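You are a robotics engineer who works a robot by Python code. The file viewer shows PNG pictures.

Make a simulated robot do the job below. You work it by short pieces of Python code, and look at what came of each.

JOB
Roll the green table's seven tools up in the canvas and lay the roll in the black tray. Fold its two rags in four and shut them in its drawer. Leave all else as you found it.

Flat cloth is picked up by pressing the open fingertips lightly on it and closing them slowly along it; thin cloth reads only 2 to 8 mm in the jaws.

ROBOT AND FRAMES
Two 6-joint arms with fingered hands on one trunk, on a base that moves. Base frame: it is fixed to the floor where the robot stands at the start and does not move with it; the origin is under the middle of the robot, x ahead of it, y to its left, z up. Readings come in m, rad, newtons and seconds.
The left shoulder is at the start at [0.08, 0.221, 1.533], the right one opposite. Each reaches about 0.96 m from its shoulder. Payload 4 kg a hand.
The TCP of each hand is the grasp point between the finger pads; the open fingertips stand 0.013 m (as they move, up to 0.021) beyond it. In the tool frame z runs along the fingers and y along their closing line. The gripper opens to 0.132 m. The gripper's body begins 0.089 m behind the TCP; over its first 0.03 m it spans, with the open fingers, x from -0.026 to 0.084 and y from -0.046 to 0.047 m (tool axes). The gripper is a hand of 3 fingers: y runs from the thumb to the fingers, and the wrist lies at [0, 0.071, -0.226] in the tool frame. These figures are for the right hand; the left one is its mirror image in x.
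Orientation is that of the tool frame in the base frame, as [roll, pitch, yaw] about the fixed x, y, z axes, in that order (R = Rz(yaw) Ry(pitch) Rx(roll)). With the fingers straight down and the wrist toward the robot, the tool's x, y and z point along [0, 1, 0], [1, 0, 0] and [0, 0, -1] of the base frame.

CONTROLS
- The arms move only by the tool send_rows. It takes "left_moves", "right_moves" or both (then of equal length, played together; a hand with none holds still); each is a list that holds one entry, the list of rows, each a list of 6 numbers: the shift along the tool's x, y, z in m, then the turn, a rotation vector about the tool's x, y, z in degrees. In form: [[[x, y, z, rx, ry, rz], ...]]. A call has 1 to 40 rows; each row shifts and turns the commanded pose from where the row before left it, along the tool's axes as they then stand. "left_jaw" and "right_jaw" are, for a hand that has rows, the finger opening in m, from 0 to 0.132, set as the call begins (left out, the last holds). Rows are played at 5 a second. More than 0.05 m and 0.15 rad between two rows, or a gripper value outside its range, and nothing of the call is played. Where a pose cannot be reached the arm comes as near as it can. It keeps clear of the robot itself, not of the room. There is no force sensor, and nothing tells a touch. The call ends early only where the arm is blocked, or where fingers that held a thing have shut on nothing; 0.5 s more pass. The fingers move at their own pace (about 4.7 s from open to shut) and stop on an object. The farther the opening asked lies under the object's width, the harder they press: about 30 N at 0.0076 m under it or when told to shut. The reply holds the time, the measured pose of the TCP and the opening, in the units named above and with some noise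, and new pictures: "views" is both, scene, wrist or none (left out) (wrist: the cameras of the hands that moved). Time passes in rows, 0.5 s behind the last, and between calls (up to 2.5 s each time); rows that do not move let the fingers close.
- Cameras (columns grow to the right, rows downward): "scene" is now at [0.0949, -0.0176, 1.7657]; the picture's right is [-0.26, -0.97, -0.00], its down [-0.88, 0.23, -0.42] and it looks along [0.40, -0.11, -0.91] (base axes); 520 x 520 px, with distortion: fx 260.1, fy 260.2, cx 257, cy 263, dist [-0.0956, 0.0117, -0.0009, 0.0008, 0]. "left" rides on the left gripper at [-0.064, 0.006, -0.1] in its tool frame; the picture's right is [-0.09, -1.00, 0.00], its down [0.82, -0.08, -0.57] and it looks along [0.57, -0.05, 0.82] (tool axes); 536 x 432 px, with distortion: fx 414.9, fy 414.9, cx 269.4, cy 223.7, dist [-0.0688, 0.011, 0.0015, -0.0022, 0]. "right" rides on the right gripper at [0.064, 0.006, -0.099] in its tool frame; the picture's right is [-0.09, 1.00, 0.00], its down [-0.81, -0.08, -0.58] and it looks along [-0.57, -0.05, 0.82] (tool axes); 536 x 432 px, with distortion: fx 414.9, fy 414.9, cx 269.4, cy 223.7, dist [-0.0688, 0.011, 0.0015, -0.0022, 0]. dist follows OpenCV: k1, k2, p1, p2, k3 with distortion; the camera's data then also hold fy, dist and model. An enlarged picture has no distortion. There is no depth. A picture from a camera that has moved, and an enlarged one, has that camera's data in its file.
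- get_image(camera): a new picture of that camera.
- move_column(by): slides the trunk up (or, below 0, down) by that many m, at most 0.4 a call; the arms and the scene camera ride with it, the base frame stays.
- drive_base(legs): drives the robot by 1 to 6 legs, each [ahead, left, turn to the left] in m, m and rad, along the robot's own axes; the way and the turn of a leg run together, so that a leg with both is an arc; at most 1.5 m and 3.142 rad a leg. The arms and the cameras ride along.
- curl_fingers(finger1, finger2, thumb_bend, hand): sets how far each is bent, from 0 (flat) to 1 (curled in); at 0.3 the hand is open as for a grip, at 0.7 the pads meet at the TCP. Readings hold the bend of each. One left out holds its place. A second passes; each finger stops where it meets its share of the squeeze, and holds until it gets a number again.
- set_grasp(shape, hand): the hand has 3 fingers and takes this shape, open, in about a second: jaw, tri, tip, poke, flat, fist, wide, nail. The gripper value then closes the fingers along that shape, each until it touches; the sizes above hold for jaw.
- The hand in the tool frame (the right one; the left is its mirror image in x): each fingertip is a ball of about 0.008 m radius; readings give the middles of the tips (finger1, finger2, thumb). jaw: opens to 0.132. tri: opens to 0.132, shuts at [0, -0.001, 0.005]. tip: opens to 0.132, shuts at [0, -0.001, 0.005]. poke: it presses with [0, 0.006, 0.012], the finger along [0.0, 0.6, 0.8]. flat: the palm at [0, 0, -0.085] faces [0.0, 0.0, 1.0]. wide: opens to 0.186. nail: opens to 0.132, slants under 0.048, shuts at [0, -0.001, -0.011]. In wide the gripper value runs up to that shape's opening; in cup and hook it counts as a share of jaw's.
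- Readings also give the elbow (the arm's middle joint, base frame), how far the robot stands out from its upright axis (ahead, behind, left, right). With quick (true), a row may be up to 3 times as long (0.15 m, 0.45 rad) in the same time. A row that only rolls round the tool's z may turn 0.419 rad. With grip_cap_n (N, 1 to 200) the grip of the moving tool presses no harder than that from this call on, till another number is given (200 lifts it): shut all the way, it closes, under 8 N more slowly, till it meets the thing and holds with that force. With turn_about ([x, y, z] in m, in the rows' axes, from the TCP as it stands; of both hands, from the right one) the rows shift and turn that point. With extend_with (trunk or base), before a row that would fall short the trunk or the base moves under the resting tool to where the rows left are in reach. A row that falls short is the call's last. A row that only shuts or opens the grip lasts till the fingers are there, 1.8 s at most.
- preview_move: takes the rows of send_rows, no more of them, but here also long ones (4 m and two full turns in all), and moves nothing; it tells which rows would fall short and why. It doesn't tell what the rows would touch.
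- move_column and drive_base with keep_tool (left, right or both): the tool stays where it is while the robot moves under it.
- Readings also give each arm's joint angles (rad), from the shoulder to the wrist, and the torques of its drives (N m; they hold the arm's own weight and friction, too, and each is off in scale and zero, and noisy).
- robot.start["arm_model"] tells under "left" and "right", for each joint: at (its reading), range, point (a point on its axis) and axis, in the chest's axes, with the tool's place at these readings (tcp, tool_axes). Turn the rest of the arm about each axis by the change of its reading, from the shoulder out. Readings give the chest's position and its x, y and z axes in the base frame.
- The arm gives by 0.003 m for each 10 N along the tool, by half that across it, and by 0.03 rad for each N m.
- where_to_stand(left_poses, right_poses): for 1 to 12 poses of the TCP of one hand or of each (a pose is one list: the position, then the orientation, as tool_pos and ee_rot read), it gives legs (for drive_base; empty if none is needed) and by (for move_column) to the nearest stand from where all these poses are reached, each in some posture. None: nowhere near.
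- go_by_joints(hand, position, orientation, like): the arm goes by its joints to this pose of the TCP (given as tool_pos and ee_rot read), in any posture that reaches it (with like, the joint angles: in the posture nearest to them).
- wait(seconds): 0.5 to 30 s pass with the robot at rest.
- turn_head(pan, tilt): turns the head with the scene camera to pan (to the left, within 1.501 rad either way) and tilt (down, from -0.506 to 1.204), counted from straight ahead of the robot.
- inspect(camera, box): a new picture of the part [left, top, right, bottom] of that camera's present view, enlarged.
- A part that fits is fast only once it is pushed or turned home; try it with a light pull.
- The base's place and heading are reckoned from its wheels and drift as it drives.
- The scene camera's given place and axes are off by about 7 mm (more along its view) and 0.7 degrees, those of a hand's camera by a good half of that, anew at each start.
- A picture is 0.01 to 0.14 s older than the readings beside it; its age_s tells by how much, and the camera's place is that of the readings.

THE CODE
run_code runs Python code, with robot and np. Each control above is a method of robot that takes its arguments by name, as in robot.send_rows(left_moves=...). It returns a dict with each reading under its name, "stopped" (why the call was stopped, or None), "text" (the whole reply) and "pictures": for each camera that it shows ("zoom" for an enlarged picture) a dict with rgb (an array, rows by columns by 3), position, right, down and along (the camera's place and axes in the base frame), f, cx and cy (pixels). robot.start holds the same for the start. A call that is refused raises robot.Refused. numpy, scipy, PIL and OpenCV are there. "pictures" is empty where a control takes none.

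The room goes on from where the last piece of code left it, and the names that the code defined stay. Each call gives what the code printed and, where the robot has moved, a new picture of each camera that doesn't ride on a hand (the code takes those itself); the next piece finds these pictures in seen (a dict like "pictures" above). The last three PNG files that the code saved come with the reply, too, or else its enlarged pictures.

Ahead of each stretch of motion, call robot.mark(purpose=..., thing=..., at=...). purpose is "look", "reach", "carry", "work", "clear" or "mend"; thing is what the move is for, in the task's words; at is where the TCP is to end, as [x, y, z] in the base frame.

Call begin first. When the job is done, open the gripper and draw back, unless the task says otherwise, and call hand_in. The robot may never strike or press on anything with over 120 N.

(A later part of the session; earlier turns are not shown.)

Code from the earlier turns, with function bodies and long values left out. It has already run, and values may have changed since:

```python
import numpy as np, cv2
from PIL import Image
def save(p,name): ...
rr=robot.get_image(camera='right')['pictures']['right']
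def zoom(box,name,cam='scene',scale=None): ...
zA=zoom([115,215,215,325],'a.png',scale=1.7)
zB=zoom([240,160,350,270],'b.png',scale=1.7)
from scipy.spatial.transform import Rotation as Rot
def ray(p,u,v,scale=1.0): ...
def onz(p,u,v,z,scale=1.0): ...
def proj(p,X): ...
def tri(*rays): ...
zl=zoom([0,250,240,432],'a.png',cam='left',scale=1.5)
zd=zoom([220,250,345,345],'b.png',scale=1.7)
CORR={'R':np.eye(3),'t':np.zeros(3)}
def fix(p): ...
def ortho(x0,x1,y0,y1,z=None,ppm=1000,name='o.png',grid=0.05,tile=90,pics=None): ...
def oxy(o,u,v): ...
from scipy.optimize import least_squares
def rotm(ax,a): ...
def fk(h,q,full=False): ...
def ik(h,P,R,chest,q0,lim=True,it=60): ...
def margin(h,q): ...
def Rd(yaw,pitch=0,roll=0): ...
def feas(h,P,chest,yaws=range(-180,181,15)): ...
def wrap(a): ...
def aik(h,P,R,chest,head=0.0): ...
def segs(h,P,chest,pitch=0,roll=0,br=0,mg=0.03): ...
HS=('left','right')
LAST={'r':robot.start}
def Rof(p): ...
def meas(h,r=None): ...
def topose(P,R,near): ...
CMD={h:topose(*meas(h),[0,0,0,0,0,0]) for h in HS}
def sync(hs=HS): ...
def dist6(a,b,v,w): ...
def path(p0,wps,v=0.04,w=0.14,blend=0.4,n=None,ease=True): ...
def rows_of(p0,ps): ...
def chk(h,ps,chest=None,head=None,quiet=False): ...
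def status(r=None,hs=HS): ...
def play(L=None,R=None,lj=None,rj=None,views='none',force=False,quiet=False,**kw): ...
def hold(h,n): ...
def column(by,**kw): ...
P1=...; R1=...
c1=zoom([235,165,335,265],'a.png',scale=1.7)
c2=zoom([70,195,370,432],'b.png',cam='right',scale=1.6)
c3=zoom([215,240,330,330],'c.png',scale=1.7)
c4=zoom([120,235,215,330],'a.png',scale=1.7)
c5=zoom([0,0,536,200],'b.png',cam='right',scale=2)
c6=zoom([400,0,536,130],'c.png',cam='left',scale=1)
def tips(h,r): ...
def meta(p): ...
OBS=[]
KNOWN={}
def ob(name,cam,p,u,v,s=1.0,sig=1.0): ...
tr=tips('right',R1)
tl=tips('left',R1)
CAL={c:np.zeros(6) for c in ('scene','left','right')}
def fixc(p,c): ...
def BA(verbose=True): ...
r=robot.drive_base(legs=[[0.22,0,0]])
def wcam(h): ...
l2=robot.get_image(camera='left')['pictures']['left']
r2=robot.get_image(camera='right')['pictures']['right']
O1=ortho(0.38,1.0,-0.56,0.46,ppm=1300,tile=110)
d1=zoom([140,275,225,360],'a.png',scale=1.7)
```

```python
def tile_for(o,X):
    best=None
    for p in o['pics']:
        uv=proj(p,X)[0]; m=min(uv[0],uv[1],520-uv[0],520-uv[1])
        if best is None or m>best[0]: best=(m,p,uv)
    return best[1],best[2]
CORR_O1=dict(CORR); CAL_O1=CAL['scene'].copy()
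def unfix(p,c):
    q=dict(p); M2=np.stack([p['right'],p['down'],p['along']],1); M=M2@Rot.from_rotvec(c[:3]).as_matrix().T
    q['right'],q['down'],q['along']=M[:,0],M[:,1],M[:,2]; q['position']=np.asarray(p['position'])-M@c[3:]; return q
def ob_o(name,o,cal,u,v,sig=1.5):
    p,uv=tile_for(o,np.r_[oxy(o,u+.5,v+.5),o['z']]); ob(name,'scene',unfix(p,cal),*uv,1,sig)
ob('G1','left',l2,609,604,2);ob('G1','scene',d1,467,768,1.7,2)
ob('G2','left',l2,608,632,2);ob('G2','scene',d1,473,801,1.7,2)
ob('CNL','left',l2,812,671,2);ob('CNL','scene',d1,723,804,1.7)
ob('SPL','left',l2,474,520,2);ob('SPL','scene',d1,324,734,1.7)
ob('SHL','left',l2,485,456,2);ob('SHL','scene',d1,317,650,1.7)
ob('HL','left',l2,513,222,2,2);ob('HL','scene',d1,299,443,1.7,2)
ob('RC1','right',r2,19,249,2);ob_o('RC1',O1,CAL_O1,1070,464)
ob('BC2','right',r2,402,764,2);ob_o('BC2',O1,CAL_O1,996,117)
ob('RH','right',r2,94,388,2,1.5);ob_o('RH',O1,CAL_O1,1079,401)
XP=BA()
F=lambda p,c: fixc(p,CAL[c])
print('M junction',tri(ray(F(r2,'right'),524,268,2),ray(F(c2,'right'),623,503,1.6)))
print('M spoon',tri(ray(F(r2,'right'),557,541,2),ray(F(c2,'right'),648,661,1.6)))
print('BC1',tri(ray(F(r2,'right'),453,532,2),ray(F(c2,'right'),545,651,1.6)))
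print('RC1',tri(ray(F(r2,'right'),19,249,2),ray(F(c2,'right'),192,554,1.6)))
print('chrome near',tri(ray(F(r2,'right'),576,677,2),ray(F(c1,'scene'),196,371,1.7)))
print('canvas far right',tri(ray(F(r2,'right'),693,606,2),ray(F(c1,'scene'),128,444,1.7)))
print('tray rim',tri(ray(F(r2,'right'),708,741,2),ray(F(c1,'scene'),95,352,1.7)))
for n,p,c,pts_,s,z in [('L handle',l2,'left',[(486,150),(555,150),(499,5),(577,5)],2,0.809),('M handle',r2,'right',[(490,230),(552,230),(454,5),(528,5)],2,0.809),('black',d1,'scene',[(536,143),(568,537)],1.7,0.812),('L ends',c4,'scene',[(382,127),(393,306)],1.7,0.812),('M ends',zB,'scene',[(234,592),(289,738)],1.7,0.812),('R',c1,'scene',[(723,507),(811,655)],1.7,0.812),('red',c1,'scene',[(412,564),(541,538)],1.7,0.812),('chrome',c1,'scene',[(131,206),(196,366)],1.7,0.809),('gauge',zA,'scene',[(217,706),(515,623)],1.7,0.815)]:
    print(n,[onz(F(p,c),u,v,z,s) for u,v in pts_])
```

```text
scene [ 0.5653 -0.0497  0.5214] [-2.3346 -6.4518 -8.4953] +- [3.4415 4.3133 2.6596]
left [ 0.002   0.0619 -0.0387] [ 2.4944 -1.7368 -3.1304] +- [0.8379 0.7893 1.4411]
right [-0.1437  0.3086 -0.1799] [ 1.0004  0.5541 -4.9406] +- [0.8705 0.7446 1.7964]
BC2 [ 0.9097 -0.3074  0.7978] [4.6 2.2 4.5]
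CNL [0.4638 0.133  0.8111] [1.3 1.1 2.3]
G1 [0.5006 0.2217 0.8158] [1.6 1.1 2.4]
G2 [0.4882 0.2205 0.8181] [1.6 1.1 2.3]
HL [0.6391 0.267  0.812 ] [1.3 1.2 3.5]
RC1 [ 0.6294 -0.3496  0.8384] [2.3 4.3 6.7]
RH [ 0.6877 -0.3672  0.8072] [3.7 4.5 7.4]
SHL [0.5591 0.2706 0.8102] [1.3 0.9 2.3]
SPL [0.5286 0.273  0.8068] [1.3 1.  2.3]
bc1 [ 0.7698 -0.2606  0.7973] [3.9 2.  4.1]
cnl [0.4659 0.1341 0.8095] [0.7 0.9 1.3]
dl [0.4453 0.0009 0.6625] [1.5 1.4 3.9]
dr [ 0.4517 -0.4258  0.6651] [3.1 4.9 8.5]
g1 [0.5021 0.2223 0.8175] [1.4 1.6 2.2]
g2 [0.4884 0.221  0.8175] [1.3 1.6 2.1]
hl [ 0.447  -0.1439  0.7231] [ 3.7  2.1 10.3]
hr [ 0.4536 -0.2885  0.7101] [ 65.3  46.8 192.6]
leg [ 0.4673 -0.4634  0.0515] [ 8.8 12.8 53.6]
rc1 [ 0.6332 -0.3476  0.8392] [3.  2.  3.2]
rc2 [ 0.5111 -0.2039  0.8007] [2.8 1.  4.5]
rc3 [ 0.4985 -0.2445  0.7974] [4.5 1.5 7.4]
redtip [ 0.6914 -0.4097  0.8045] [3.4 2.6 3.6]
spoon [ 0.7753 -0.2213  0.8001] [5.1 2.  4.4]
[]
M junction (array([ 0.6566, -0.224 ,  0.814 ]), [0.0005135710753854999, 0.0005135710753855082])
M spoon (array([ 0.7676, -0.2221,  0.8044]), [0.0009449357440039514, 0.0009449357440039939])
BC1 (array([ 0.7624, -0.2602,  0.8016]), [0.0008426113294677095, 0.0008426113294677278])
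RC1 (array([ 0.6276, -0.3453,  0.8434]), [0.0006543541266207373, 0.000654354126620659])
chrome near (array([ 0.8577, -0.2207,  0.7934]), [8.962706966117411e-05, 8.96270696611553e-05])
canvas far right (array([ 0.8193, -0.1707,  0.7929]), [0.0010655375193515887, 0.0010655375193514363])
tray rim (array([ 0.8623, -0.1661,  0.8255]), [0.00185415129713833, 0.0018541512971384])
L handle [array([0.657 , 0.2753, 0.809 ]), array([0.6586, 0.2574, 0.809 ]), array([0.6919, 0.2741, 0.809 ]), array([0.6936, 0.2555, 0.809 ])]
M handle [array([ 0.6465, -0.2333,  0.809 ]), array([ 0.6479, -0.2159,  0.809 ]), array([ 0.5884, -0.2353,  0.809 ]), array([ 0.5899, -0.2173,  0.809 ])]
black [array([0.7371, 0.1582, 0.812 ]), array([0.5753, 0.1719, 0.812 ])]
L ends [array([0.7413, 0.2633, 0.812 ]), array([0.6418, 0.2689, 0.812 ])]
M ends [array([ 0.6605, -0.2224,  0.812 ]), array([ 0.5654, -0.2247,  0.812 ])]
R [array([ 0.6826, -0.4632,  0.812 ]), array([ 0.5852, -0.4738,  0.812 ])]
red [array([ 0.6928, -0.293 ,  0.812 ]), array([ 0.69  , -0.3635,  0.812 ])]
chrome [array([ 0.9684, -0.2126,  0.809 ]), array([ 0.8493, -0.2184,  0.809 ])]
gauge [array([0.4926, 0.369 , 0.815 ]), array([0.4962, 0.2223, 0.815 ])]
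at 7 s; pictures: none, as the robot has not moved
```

```python
robot.mark(purpose='reach',thing='tyre levers',at=[0.660,0.2665,0.811])
Lp=path(CMD['left'],[(0.660,0.2665,0.85,87,0,0),(0.660,0.2665,0.8115,87,0,0,0.015)])
Rp=path(CMD['right'],[(0.638,-0.2243,0.85,91,0,0),(0.638,-0.2243,0.8115,91,0,0,0.015)])
r=play(Lp,Rp,lj=0.036,rj=0.036,views='wrist')
def wpics(r=None,name='w.png',hs=HS):
    ps={h:(r['pictures'][h] if r and h in r['pictures'] else robot.get_image(camera=h)['pictures'][h]) for h in hs}
    im=np.hstack([ps[h]['rgb'] for h in hs]); im=(255*(im/255.)**0.8).astype(np.uint8)
    Image.fromarray(im).resize((int(im.shape[1]*1.3),int(im.shape[0]*1.3)),Image.LANCZOS).save(name)
    return {h:fixc(ps[h],CAL[h]) for h in hs}
W=wpics(r)
for h in HS: print(r[h+'_joint torques'],r[h+'_fingertips'])
```

```text
left: pos [0.6583 0.2663 0.8145] err mm [-1.7 -0.2  3. ] deg [ 0.1 -0.4  0.2] width 0.0353 bend [0.59, 0.59, 0.59]
  right: pos [ 0.6354 -0.224   0.8144] err mm [-2.6  0.3  2.9] deg [ 0.  -0.2 -0.3] width 0.0347 bend [0.59, 0.59, 0.59]
  t 8.4 stopped None chest [0.2211, -0.0003, 1.5724]
[0.23, 7.3, -0.36, 4.36, 0.11, -0.21, 0.21] [[-0.0112, 0.0259, 0.0047], [0.0117, 0.0261, 0.0047], [-0.0003, -0.0268, 0.0044]]
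[0.89, 5.22, 0.01, 3.98, -0.44, -0.05, -0.09] [[0.0117, 0.0266, 0.0051], [-0.0119, 0.0262, 0.006], [0.0008, -0.0267, 0.0039]]
at 8 s; pictures: scene, w.png
```

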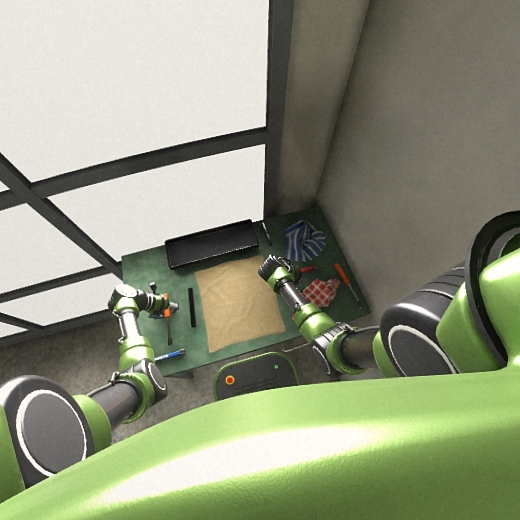

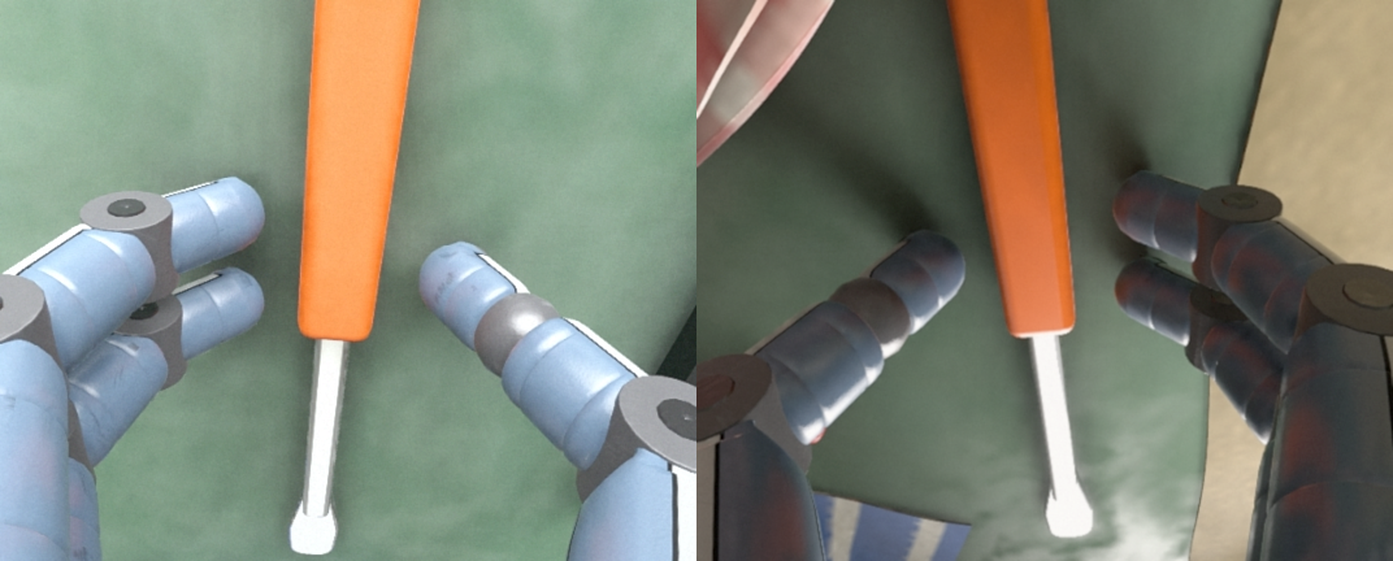

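```python
ZT=0.801
up=lambda h,dz: CMD[h]+[0,0,dz,0,0,0]
r=play([up('left',0.003)]*4,[up('right',0.003)]*4,lj=0.0,rj=0.0,grip_cap_n=20)
for h in HS: print(r[h+'_joint torques'],r[h+'_fingertips'])
robot.mark(purpose='carry',thing='tyre levers',at=[0.607,-0.045,0.816])
r=play(path(CMD['left'],[up('left',0.04)],v=0.02),path(CMD['right'],[up('right',0.04)],v=0.02),views='wrist')
W=wpics(r)
for h in HS: print(r[h+'_joint torques'],r[h+'_fingertips'])
```

```text
left: pos [0.6573 0.2662 0.8152] err mm [-2.7 -0.3  0.7] deg [ 0.1 -0.2  0.2] width 0.0146 bend [0.66, 0.66, 0.66]
  right: pos [ 0.6351 -0.2246  0.8154] err mm [-2.9 -0.3  0.9] deg [-0.1 -0.  -0.3] width 0.0149 bend [0.67, 0.67, 0.65]
  t 9.8 stopped None chest [0.2226, -0.0006, 1.5721]
[1.3, 10.42, 0.1, 5.27, 0.39, -0.18, 0.07] [[-0.0128, 0.0153, 0.0045], [0.012, 0.0152, 0.0054], [-0.0001, -0.0144, 0.0026]]
[0.23, 6.08, -0.08, 5.03, -0.61, -0.12, -0.06] [[0.0118, 0.0128, 0.0038], [-0.0127, 0.0127, 0.0048], [-0.0003, -0.0159, 0.0026]]
  left: pos [0.6576 0.2663 0.8554] err mm [-2.4 -0.2  0.9] deg [ 0.1 -0.2  0.2] width 0.0146 bend [0.66, 0.66, 0.66]
  right: pos [ 0.6354 -0.2239  0.856 ] err mm [-2.6  0.4  1.5] deg [-0.1 -0.1 -0.3] width 0.0146 bend [0.67, 0.67, 0.65]
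  t 11.1 stopped None chest [0.2226, -0.0005, 1.5722]
[0.88, 8.97, -0.16, 6.07, 0.48, -0.31, 0.11] [[-0.0128, 0.0153, 0.0045], [0.012, 0.0152, 0.0054], [-0.0007, -0.0138, 0.0028]]
[-0.18, 5.22, 0.11, 5.37, -0.57, -0.19, -0.13] [[0.0122, 0.0142, 0.0054], [-0.0123, 0.0142, 0.005], [-0.0003, -0.0159, 0.0026]]
at 11 s; pictures: scene, w.png
```

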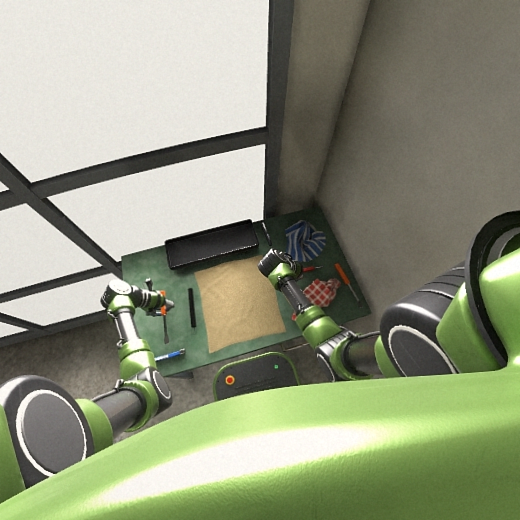

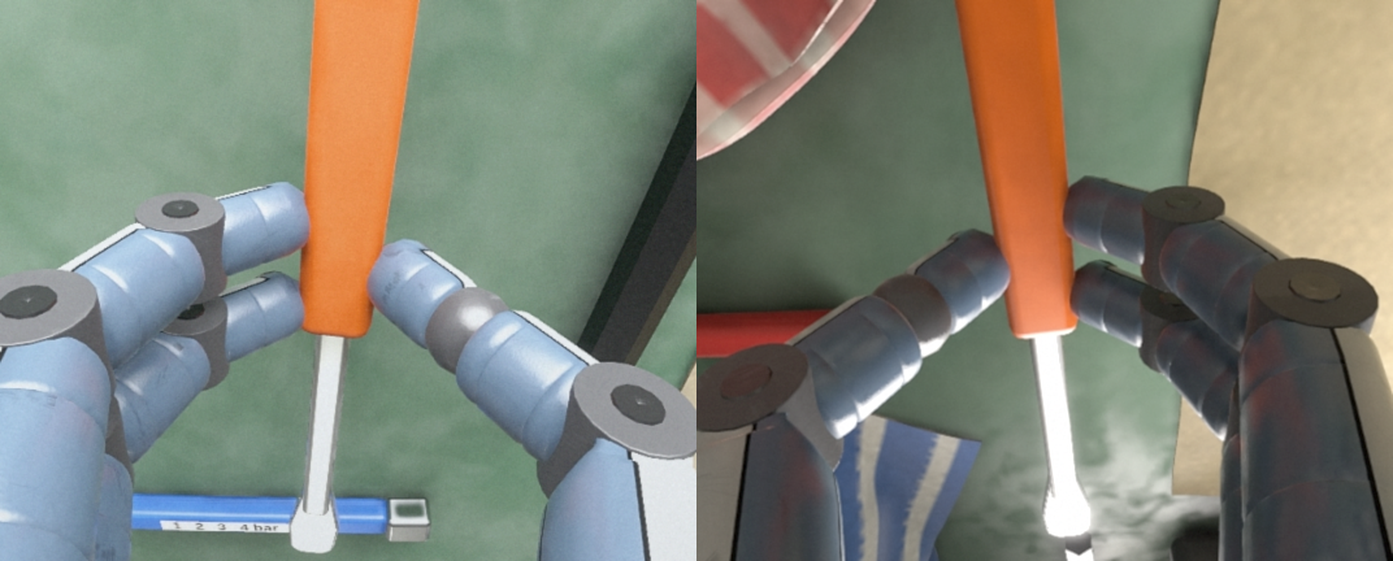

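```python
sync()
YC=-0.018
robot.mark(purpose='carry',thing='tyre lever',at=[0.607,YC-0.027,0.8175])
Lp=path(CMD['left'],[(0.612,YC-0.027,0.853,0,-5,0),(0.607,YC-0.027,0.8175,0,-2,0,0.015)],blend=0.3)
Rp=path(CMD['right'],[(0.638,-0.228,0.875,70,-5,0),(0.63,-0.245,0.872,20,-15,0)],n=len(Lp))
chk('left',Lp);chk('right',Rp)
pv=robot.preview_move(left_moves=[rows_of(CMD['left'],Lp)],right_moves=[rows_of(CMD['right'],Rp)]); print(pv['text'])
if 'every row is in reach' in pv['text']:
    r=play(Lp,Rp,views='wrist'); W=wpics(r)
```

```text
chk left: 14 rows, min margin 0.23 at row 10 [ 0.614 -0.033  0.853  3.416 -4.808 -0.007], max joint step 0.12
  chk right: 14 rows, min margin 0.18 at row 12 [  0.63   -0.244   0.872  22.728 -14.454   0.   ], max joint step 0.08
every row is in reach
left fingertips at the last pose, as now bent (base frame): [[0.621, -0.057, 0.814], [0.621, -0.033, 0.814], [0.592, -0.045, 0.815]]
right fingertips at the last pose, as now bent (base frame): [[0.64, -0.229, 0.871], [0.648, -0.252, 0.871], [0.617, -0.25, 0.865]]
  left: pos [ 0.6063 -0.0452  0.8185] err mm [-0.7 -0.2  1. ] deg [-0.  -0.3 -0.2] width 0.0146 bend [0.66, 0.66, 0.66]
  right: pos [ 0.6301 -0.2457  0.8714] err mm [ 0.1 -0.7 -0.6] deg [0.2 0.2 0.3] width 0.0146 bend [0.67, 0.67, 0.65]
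  t 15.1 stopped None chest [0.2225, -0.0022, 1.5722]
at 15 s; pictures: scene, w.png
```

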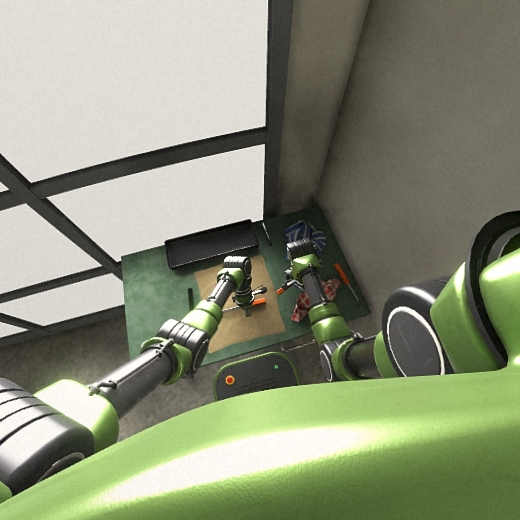

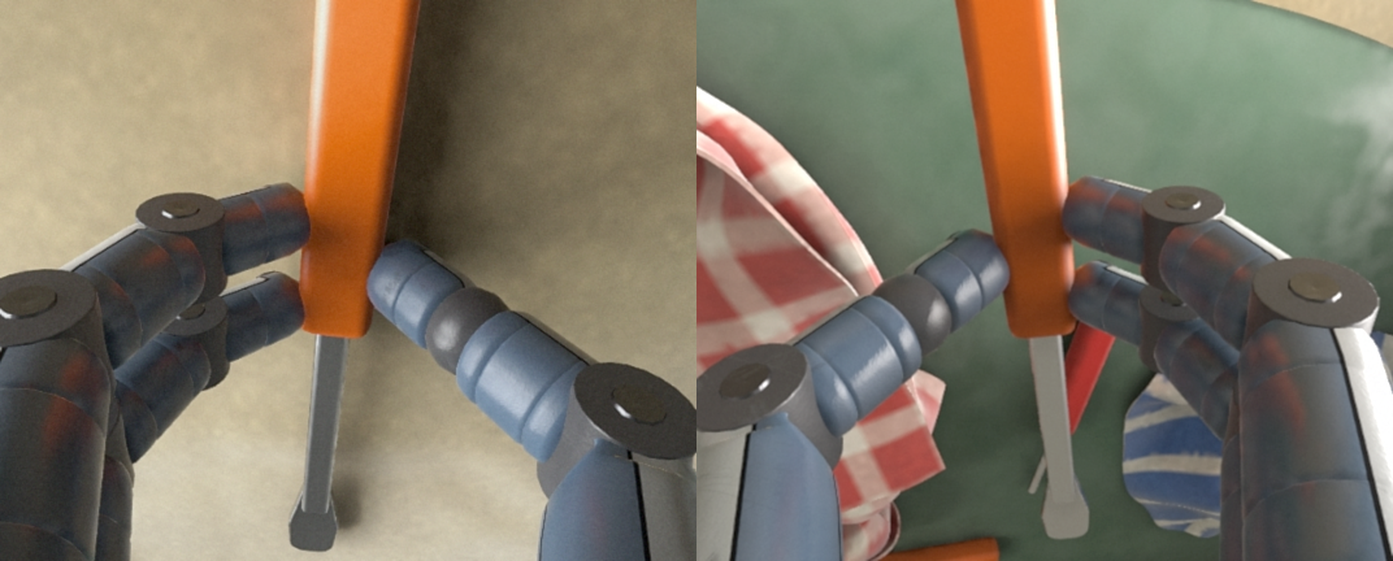

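```python
robot.mark(purpose='clear',thing='tyre lever',at=[0.607,-0.045,0.85])
play(L=hold('left',2),lj=0.034,quiet=True)
robot.mark(purpose='carry',thing='second tyre lever',at=[0.6275,YC+0.027,0.826])
Lp=path(CMD['left'],[(0.607,-0.045,0.856,0,-5,0,0.02),(0.4928,0.288,0.856,1.4,-6,0),(0.4928,0.288,0.84,1.4,-2,0,0.015)],blend=0.45)
Rp=hold('right',3)+path(CMD['right'],[(0.6275,YC+0.027,0.862,0,-10,0),(0.6275,YC+0.027,0.826,0,-3,0,0.015)],blend=0.45)
chk('left',Lp);chk('right',Rp)
def prev(Lp=None,Rp=None):
    n=max(len(p) for p in (Lp,Rp) if p is not None); a={}
    for h,p in (('left',Lp),('right',Rp)):
        if p is not None: a[h+'_moves']=[rows_of(CMD[h],(list(p)+[p[-1]]*n)[:min(n,40)])]
    t=robot.preview_move(**a)['text']; ok='every row is in reach' in t
    if not ok: print(t)
    return ok
def gap(Lp,Rp):
    n=max(len(Lp),len(Rp)); Lp=(list(Lp)+[Lp[-1]]*n)[:n];Rp=(list(Rp)+[Rp[-1]]*n)[:n]
    def balls(p,sx):
        B=np.array([[0,0,0,.03],[0,.035,-.05,.025],[0,-.035,-.05,.02],[0,0,-.12,.045],[sx*.07,.006,-.11,.025],[0,.03,-.175,.045],[0,.071,-.226,.065]])
        return B[:,:3]@Rof(p).T+p[:3],B[:,3]
    g=[]
    for a,b in zip(Lp,Rp):
        A,ra=balls(a,-1);B,rb=balls(b,1); g.append((np.linalg.norm(A[:,None]-B[None],axis=2)-ra[:,None]-rb[None]).min())
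    print('  hands gap min %.3f at row %d'%(min(g),np.argmin(g))); return min(g)
if gap(Lp,Rp)>0.02 and prev(Lp,Rp):
    r=play(Lp,Rp,views='wrist'); W=wpics(r)
```

```text
chk left: 13 rows, min margin 0.06 at row 8 [ 0.524  0.197  0.856  1.018 -5.727  0.   ], max joint step 0.17
  chk right: 13 rows, min margin 0.13 at row 6 [  0.629  -0.115   0.867   9.783 -12.446   0.   ], max joint step 0.16
  hands gap min 0.029 at row 1
  left: pos [0.4932 0.288  0.8409] err mm [0.4 0.  0.9] deg [-0.1 -0.1 -0.2] width 0.0335 bend [0.6, 0.6, 0.6]
  right: pos [0.6272 0.0087 0.8262] err mm [-0.3 -0.3  0.2] deg [ 0.1 -0.1  0.3] width 0.0143 bend [0.67, 0.67, 0.65]
  t 20.6 stopped None chest [0.2218, -0.0001, 1.5721]
at 21 s; pictures: scene, w.png
```

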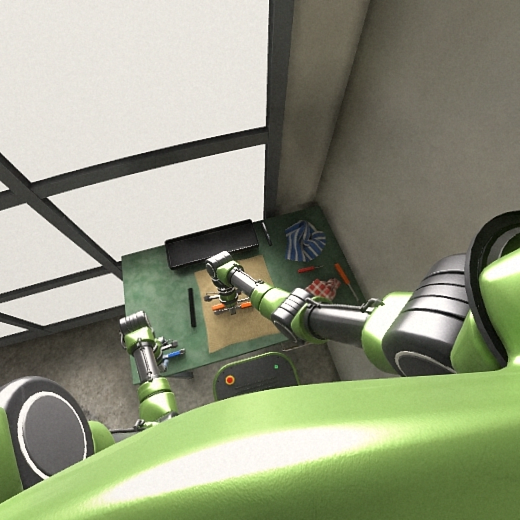

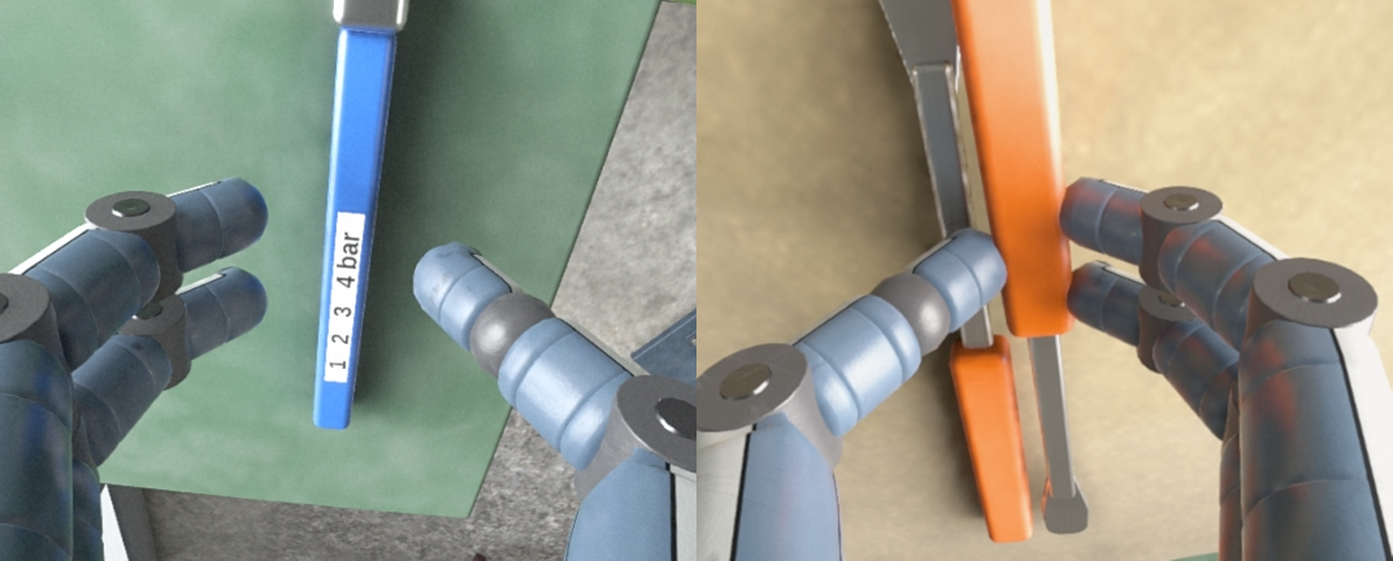

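```python
print('gauge',[onz(W['left'],u,v,0.814,1.3) for u,v in [(367,40),(331,425)]])
print('wall base',onz(F(rr,'right'),140,88,0),onz(F(rr,'right'),335,69,0),onz(F(c5,'right'),268,10,0,2),onz(F(c5,'right'),283,60,0,2),onz(F(zd,'scene'),725,660,0,1.7),onz(F(zd,'scene'),655,500,0,1.7))
def intool(h,p,u,v,x,s=1.3,r=None):
    P,R=meas(h,r); o,d=ray(p,u,v,s); o=R.T@(o-P); d=R.T@d; return o+d*(x-o[0])/d[0]
print('thumb knuckle',intool('left',W['left'],676,412,-0.009),intool('left',W['left'],620,410,-0.009),'mid',intool('left',W['left'],510,330,0))
print('finger knuckles',intool('left',W['left'],130,208,-0.021),intool('left',W['left'],-5,305,-0.021))
e1=zoom([290,235,385,330],'a.png',scale=1.7)
O2=ortho(0.44,0.74,-0.56,-0.26,z=0.813,ppm=3000,grid=0.02)
```

```text
gauge [array([0.4927, 0.2426, 0.814 ]), array([0.4888, 0.3675, 0.814 ])]
wall base [ 0.0476 -0.5311  0.    ] [ 0.472 -0.528  0.   ] [ 0.4217 -0.5275  0.    ] [ 0.4742 -0.5247  0.    ] [ 0.3065 -0.5314  0.    ] [ 0.4738 -0.5224  0.    ]
thumb knuckle [-0.009  -0.0536 -0.0439] [-0.009  -0.044  -0.0441] mid [ 0.     -0.0361 -0.0144]
finger knuckles [-0.021   0.0382 -0.0144] [-0.021   0.0462 -0.0443]
at 21 s; pictures: a.png, o.png
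```

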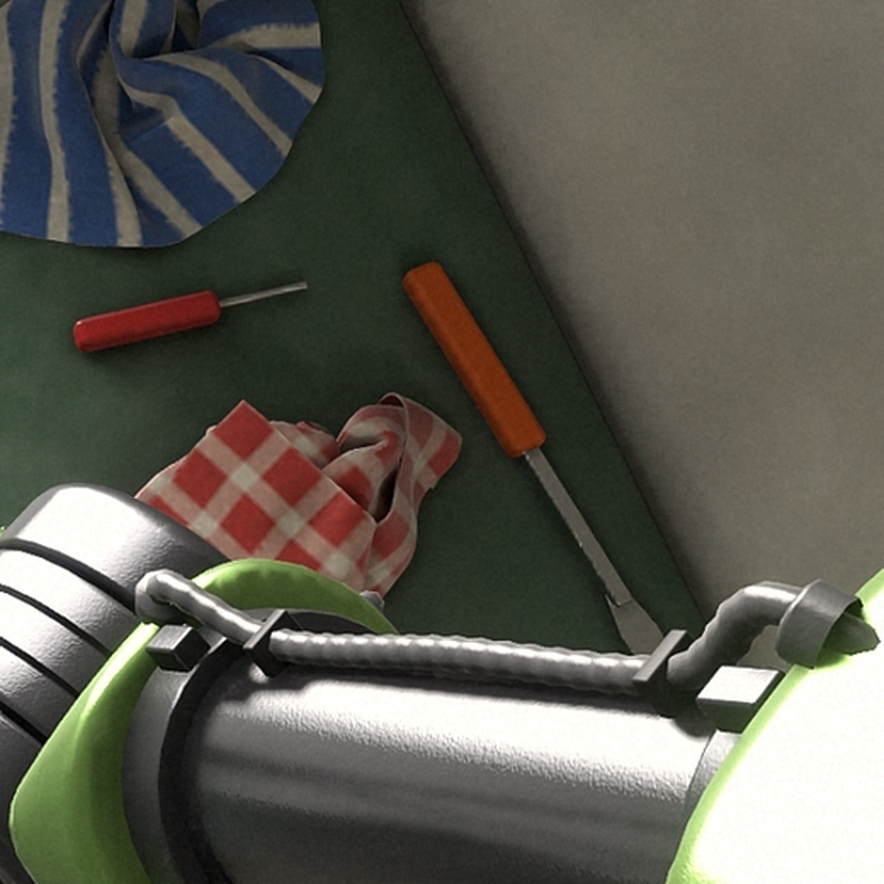

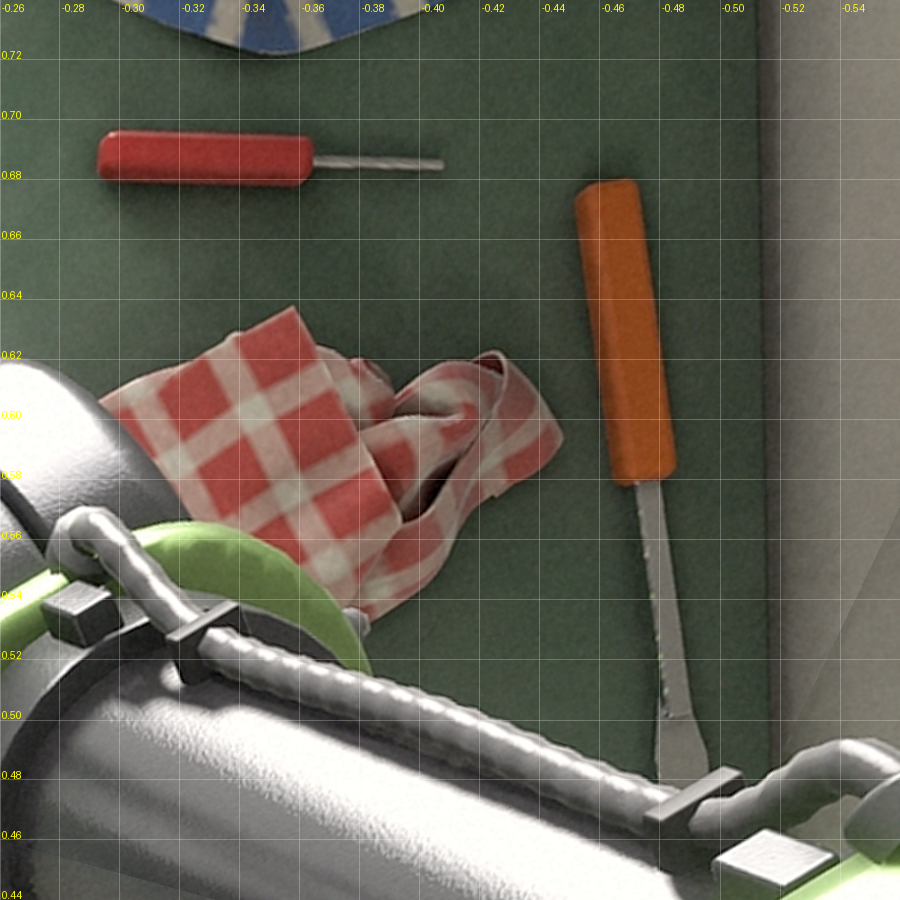

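```python
robot.mark(purpose='reach',thing='pressure gauge',at=[0.4913,0.288,0.8145])
Lp=path(CMD['left'],[(0.4911,0.288,0.814,1.8,0,0)],v=0.012)
play(Lp,hold('right',len(Lp)),rj=0.034)
robot.mark(purpose='reach',thing='third tyre lever',at=[0.652,-0.445,0.86])
Rp=path(CMD['right'],[(0.6275,0.009,0.865,0,-8,0,0.02),(0.645,-0.25,0.895,60,0,0),(0.652,-0.44,0.885,96.5,3,0),(0.652,-0.445,0.855,96.5,4,0,0.02)],blend=0.45)
Lp=hold('left',5)+path(CMD['left'],[(0.4925,0.285,0.853,1.5,-6,0,0.02),(0.5875,YC-0.007,0.853,0,-6,0),(0.5875,YC-0.007,0.838,0,-2,0,0.015)],blend=0.45)
chk('left',Lp);chk('right',Rp)
if gap(Lp,Rp)>0.02 and prev(Lp,Rp):
    r=play(Lp,Rp,lj=0.0,rj=0.05,views='wrist'); W=wpics(r)
```

```text
left: pos [0.4918 0.2877 0.8153] err mm [ 0.7 -0.3  1.3] deg [-0.2 -0.1 -0.3] width 0.0335 bend [0.6, 0.6, 0.6]
  right: pos [0.6275 0.0088 0.8264] err mm [ 0.  -0.2  0.4] deg [ 0.1 -0.1  0.3] width 0.035 bend [0.6, 0.6, 0.59]
  t 22.1 stopped None chest [0.222, 0.0, 1.5721]
  chk left: 17 rows, min margin 0.08 at row 8 [ 0.513  0.219  0.853  1.18  -6.     0.   ], max joint step 0.15
  chk right: 17 rows, min margin -0.01 at row 5 [ 0.636 -0.115  0.879 28.766 -4.165  0.   ], max joint step 0.21
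  hands gap min 0.139 at row 0
right hand would fall short: row 6 (row 6: joint 5 at its end (1 is at the shoulder); short by 0.011 m and 0.052 rad; another posture of the arm reaches the last pose; with extend_with the robot looks for a place from which the rows are in reach)
left fingertips at the last pose, as now bent (base frame): [[0.611, -0.037, 0.835], [0.611, -0.013, 0.835], [0.56, -0.025, 0.835]]
right fingertips at the last pose, as now bent (base frame): [[0.639, -0.422, 0.848], [0.662, -0.419, 0.848], [0.656, -0.471, 0.853]]
at 22 s; pictures: scene
```

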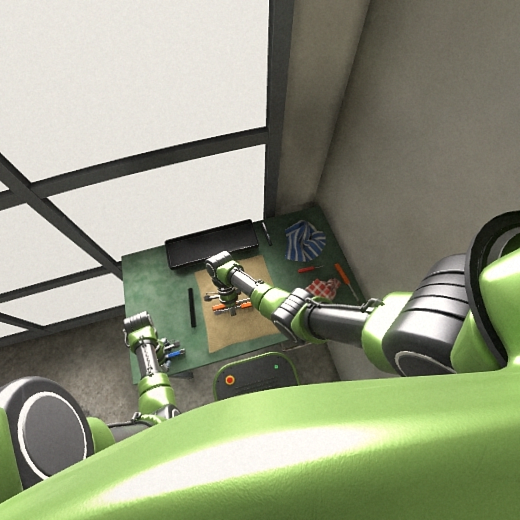

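```python
Rp=path(CMD['right'],[(0.6275,0.009,0.865,0,-12,0,0.02),(0.645,-0.25,0.89,60,-8,0),(0.652,-0.44,0.885,96.5,3,0),(0.652,-0.445,0.855,96.5,4,0,0.02)],blend=0.45)
Lp=hold('left',5)+path(CMD['left'],[(0.4925,0.285,0.853,1.5,-6,0,0.02),(0.587,0.0,0.853,0,-6,0),(0.587,0.0,0.828,0,-3,0,0.015)],blend=0.45)
chk('left',Lp);chk('right',Rp)
robot.mark(purpose='carry',thing='pressure gauge',at=[0.587,0.0,0.828])
if gap(Lp,Rp)>0.02 and prev(Lp,Rp):
    r=play(Lp,Rp,lj=0.0,rj=0.05,views='wrist'); W=wpics(r)
```

```text
chk left: 17 rows, min margin 0.08 at row 8 [ 0.514  0.22   0.853  1.158 -6.     0.   ], max joint step 0.15
  chk right: 17 rows, min margin 0.07 at row 5 [  0.636  -0.116   0.877  28.985 -10.068   0.   ], max joint step 0.22
  hands gap min 0.136 at row 1
  left: pos [0.5858 0.0002 0.8289] err mm [-1.2  0.2  0.9] deg [-0.1 -0.  -0.1] width 0.0077 bend [0.68, 0.68, 0.67]
  right: pos [ 0.654  -0.4456  0.8541] err mm [ 2.  -0.6 -0.9] deg [ 0.2 -0.2  0.2] width 0.0499 bend [0.55, 0.55, 0.55]
  t 26.9 stopped None chest [0.2224, -0.0023, 1.5722]
at 27 s; pictures: scene, w.png
```

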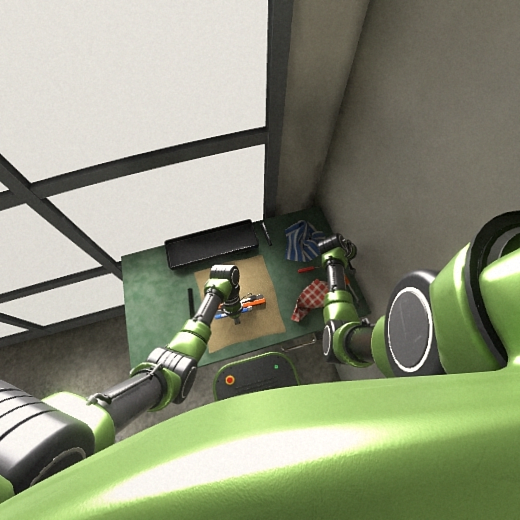

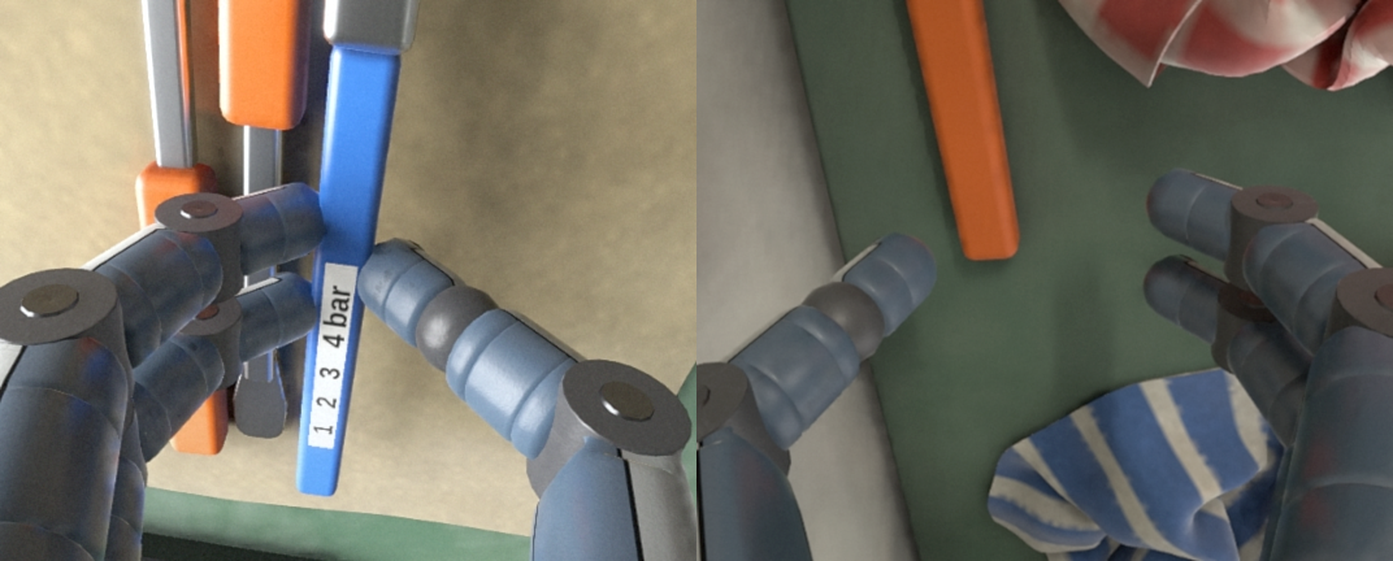

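```python
p=W['right']; ox=697
print('lever',[onz(p,u-ox,v,0.812,1.3) for u,v in [(908,0),(978,0),(960,250),(1016,250)]])
print('edge',[onz(p,u-ox,v,0.801,1.3) for u,v in [(786,0),(843,245),(917,560)]])
print('rag tip',onz(p,1147-ox,87,0.803,1.3))
print('knuckle',intool('right',p,703-ox,397,0.009),intool('right',p,748-ox,395,0.009))
P_,R_=meas('right'); print(P_+R_@np.array([0,-0.068,-0.044]))
p=W['left']; print('M handle',onz(p,176,168,0.816,1.3),onz(p,196,450,0.816,1.3),'L',onz(p,262,122,0.816,1.3),onz(p,259,435,0.81,1.3))
```

```text
lever [array([ 0.6052, -0.4823,  0.812 ]), array([ 0.6047, -0.4649,  0.812 ]), array([ 0.6772, -0.4737,  0.812 ]), array([ 0.676 , -0.4557,  0.812 ])]
edge [array([ 0.6072, -0.5194,  0.801 ]), array([ 0.6847, -0.5176,  0.801 ]), array([ 0.9007, -0.5166,  0.801 ])]
rag tip [ 0.626  -0.4202  0.803 ]
knuckle [ 0.009  -0.0526 -0.045 ] [ 0.009  -0.0448 -0.0451]
[ 0.6614 -0.5101  0.9025]
M handle [ 0.6246 -0.0164  0.816 ] [0.6272 0.083  0.816 ] L [ 0.605 -0.029  0.816] [0.6072 0.0792 0.81  ]
at 27 s; pictures: none, as the robot has not moved
```

```python
robot.mark(purpose='reach',thing='third tyre lever',at=[0.653,-0.4595,0.8155])
Rp=path(CMD['right'],[(0.652,-0.459,0.835,96.8,3,0),(0.652,-0.459,0.8158,96.8,3,0,0.012)],v=0.02)
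r=play(hold('left',len(Rp)),Rp,lj=0.032,rj=0.04,views='wrist'); W=wpics(r,'w0.png')
print(r['right_joint torques'])
robot.mark(purpose='reach',thing='black hex tool',at=[0.656,0.165,0.84])
Lp=path(CMD['left'],[(0.587,0.0,0.86,0,-8,0,0.02),(0.65,0.16,0.865,80,0,0),(0.656,0.165,0.84,85.2,0,0,0.02)],blend=0.45)
Rp=hold('right',6)+path(CMD['right'],[(0.652,-0.455,0.85,96.8,3,0)],v=0.015)
if gap(Lp,Rp)>0.02 and prev(Lp,Rp):
    r=play(Lp,Rp,rj=0.0,views='wrist'); W=wpics(r)
```

```text
left: pos [0.5854 0.0004 0.829 ] err mm [-1.6  0.4  1. ] deg [-0.1 -0.  -0.1] width 0.0322 bend [0.6, 0.6, 0.6]
  right: pos [ 0.654  -0.4593  0.816 ] err mm [ 2.  -0.3  0.2] deg [-0.   0.1 -0. ] width 0.0409 bend [0.58, 0.58, 0.57]
  t 28.2 stopped None chest [0.2222, -0.002, 1.5723]
[0.25, 7.52, -0.11, 4.51, -0.4, 0.05, -0.13]
  hands gap min 0.233 at row 1
STOPPED stopped in row 11 (right hand): the held thing left the tool; the commanded pose is now the measured one
time: 30.8
left_tool_pos: [0.6353, 0.1247, 0.8651]
left_ee_rot: [3.112, 0.0, 2.653]
left_gripper_width: 0.0322
left_shape: jaw
left_bend: [0.6, 0.6, 0.6]
left_fingertips: [[-0.0122, 0.0246, 0.0046], [0.0117, 0.024, 0.0061], [0.0003, -0.0252, 0.0043]]
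left_joint angles: [-0.105, 0.0, 0.0, 1.375, 0.614, -1.644, 1.147]
left_joint torques: [1.61, 7.72, 0.05, 5.69, 0.44, -0.1, 0.13]
left_elbow: [0.337, 0.216, 1.197]
right_tool_pos: [0.6538, -0.4542, 0.8494]
right_ee_rot: [-3.087, -0.002, -3.023]
right_gripper_width: 0.0
right_shape: jaw
right_bend: [0.71, 0.71, 0.7]
right_fingertips: [[0.0117, 0.0049, 0.0052], [-0.0111, 0.0062, 0.0054], [0.0006, -0.0091, 0.0032]]
right_joint angles: [0.412, 0.045, 0.0, 1.257, -0.766, -1.016, -1.778]
right_joint torques: [-0.2, 7.15, 0.02, 5.42, -0.5, 0.06, -0.1]
right_elbow: [0.35, -0.244, 1.199]
left joints allow a turn about the tool's z of: [1.047, -1.571]
right joints allow a turn about the tool's z of: [5.236, -0.698]
trunk travel left (down, up): [-0.825, 0.015]
robot x, y, heading: [0.2204, -0.0039, -0.0]
stands out: [0.5, 0.29, 0.3, 0.51]
chest position: [0.2223, -0.0016, 1.5722]
chest axes: [[1.0, 0.0003, -0.0017], [-0.0003, 1.0, 0.0004], [0.0017, -0.0004, 1.0]]
head pan, tilt: [-0.26, 1.14]
stopped in row 11 (right hand): the held thing left the tool; the commanded pose is now the measured one
  left: pos [0.6353 0.1247 0.8651] err mm [-20.7 -40.3  25.1] deg [  1.6  -0.5 -23.2] width 0.0322 bend [0.6, 0.6, 0.6]
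  right: pos [ 0.6538 -0.4542  0.8494] err mm [ 1.8  0.8 -0.6] deg [-0.1  0.1 -0. ] width 0.0 bend [0.71, 0.71, 0.7]
  t 30.8 stopped stopped in row 11 (right hand): the held thing left the tool; the commanded pose is now the measured one chest [0.2223, -0.0016, 1.5722]
at 31 s; pictures: scene, w0.png, w.png
```

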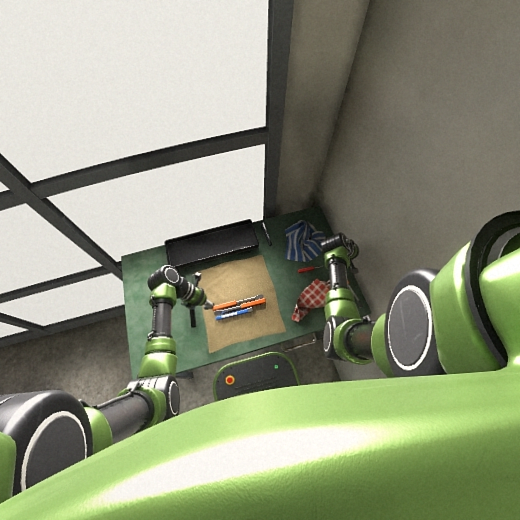

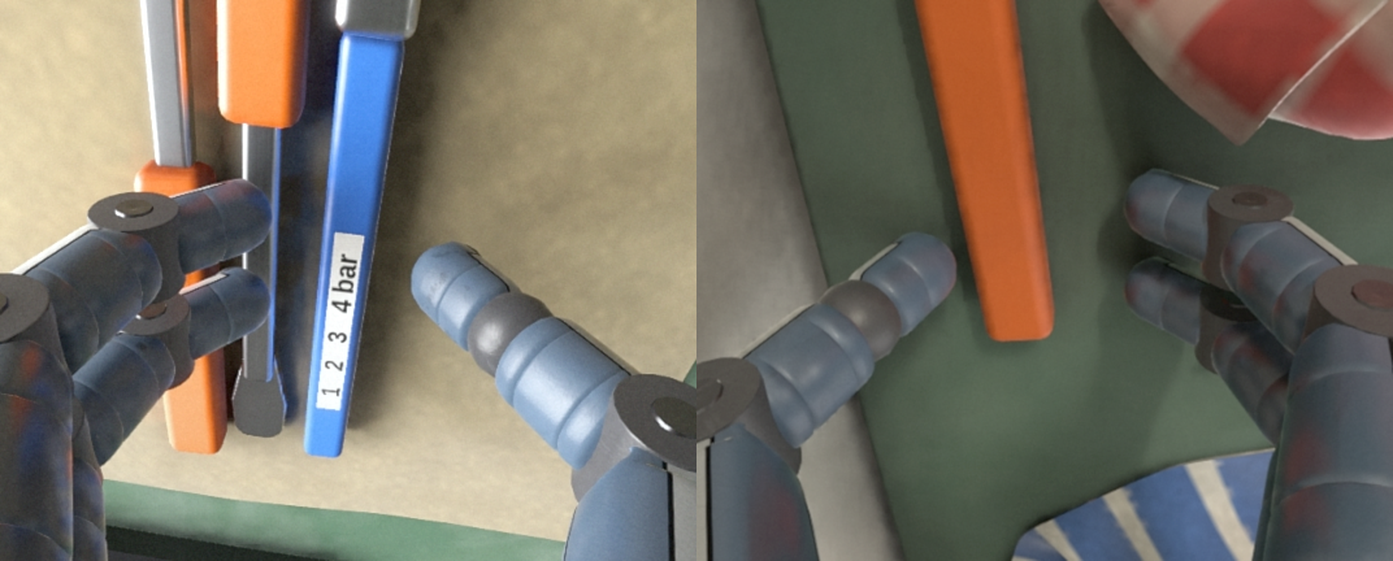

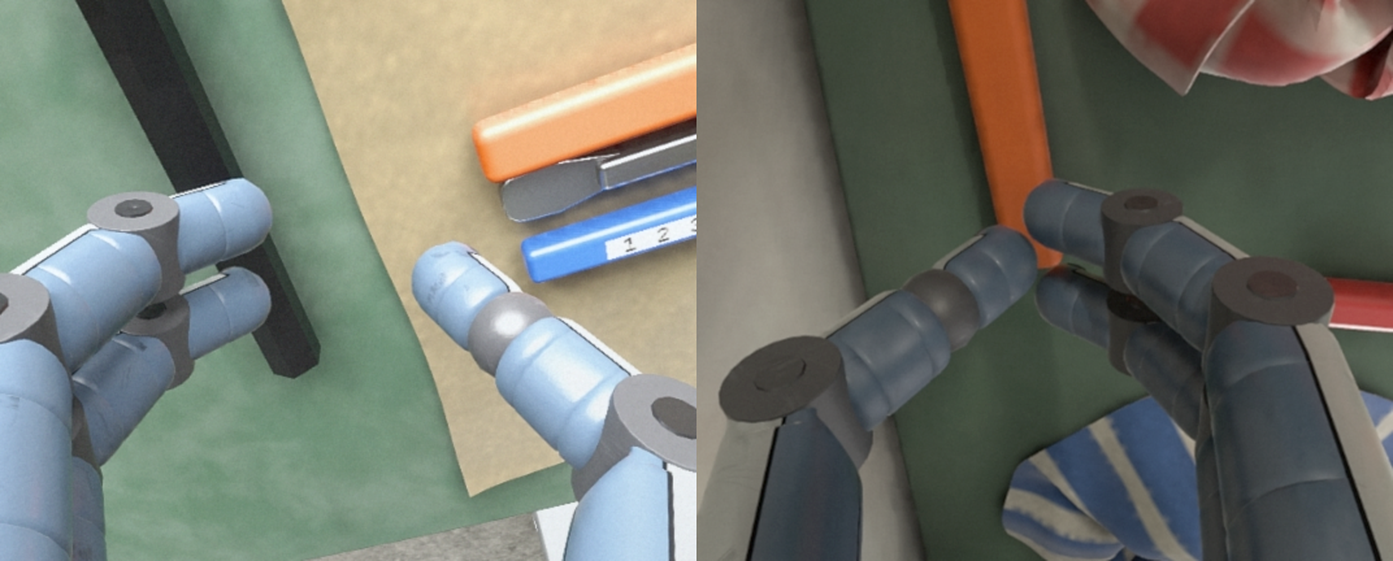

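```python
sync()
p=W['right']
print('lever',[onz(p,u-ox,v,0.812,1.3) for u,v in [(950,0),(1024,0),(990,200),(1053,180)]])
print('edge',[onz(p,u-ox,v,0.801,1.3) for u,v in [(804,0),(860,255),(927,560)]])
print('rag tip',onz(p,1184-ox,94,0.803,1.3),onz(p,1085-ox,0,0.803,1.3))
print('knuckle',intool('right',p,780-ox,373,0.009),intool('right',p,720-ox,385,0.009))
p=W['left']; print('black',[onz(p,u,v,0.810,1.3) for u,v in [(77,0),(178,0),(262,350),(320,345)]],onz(p,297,370,0.818,1.3))
print(CMD)
zz=zoom([100,0,400,250],'a.png',cam='right',scale=1.5)
```

```text
lever [array([ 0.6037, -0.4791,  0.812 ]), array([ 0.6032, -0.4615,  0.812 ]), array([ 0.6559, -0.471 ,  0.812 ]), array([ 0.6487, -0.453 ,  0.812 ])]
edge [array([ 0.6058, -0.5201,  0.801 ]), array([ 0.6841, -0.5177,  0.801 ]), array([ 0.8848, -0.5153,  0.801 ])]
rag tip [ 0.6254 -0.4187  0.803 ] [ 0.6036 -0.447   0.803 ]
knuckle [ 0.009  -0.0417 -0.0401] [ 0.009  -0.0513 -0.0421]
black [array([0.7102, 0.1715, 0.81  ]), array([0.6991, 0.1465, 0.81  ]), array([0.5835, 0.1824, 0.81  ]), array([0.5777, 0.1606, 0.81  ])] [0.5757 0.1703 0.818 ]
{'left': array([ 0.6353,  0.1247,  0.8651, 62.0057, -1.6955,  0.    ]), 'right': array([ 0.6538, -0.4542,  0.8494, 96.8011,  3.1279,  0.1148])}
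at 31 s; pictures: a.png
```

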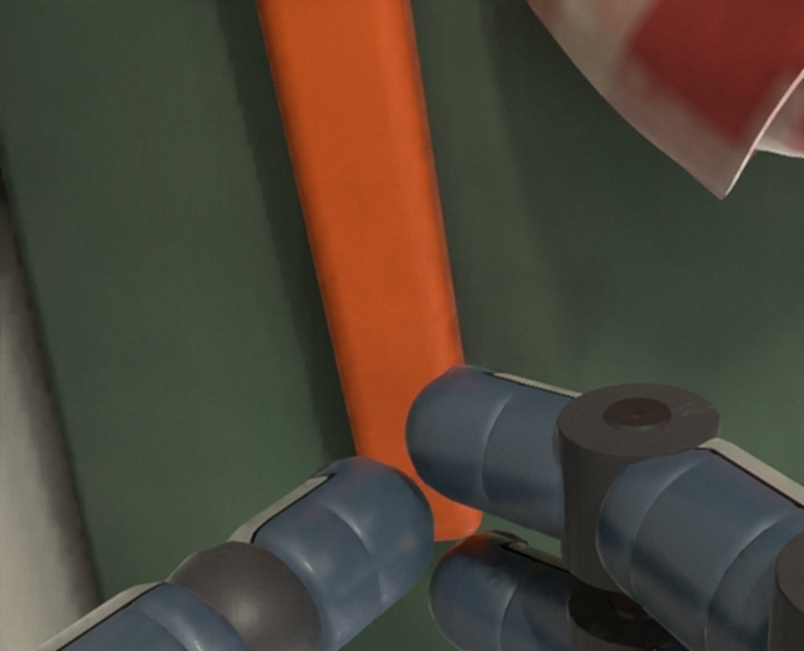

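```python
robot.mark(purpose='mend',thing='third tyre lever',at=[0.635,-0.462,0.8135])
Rp=path(CMD['right'],[(0.635,-0.462,0.843,99,-1,0),(0.635,-0.462,0.8133,99,-1,0,0.01)],v=0.01,n=7)
Lp=path(CMD['left'],[(0.656,0.1645,0.85,84.8,0,0),(0.656,0.1645,0.8138,84.8,0,0,0.012)],n=7)
r=play(Lp,Rp,rj=0.034,views='wrist'); W=wpics(r,'w0.png')
print(r['right_joint torques'])
```

```text
left: pos [0.6557 0.1642 0.8145] err mm [-0.3 -0.3  0.7] deg [ 0.3 -0.1  0.1] width 0.0325 bend [0.6, 0.6, 0.6]
  right: pos [ 0.6353 -0.4623  0.8146] err mm [ 0.3 -0.3  1.3] deg [-0.1 -0.  -0.1] width 0.0335 bend [0.6, 0.6, 0.6]
  t 33.4 stopped None chest [0.2218, -0.0012, 1.5723]
[-0.58, 6.09, 0.0, 4.37, -0.14, 0.12, -0.01]
at 33 s; pictures: scene, w0.png
```

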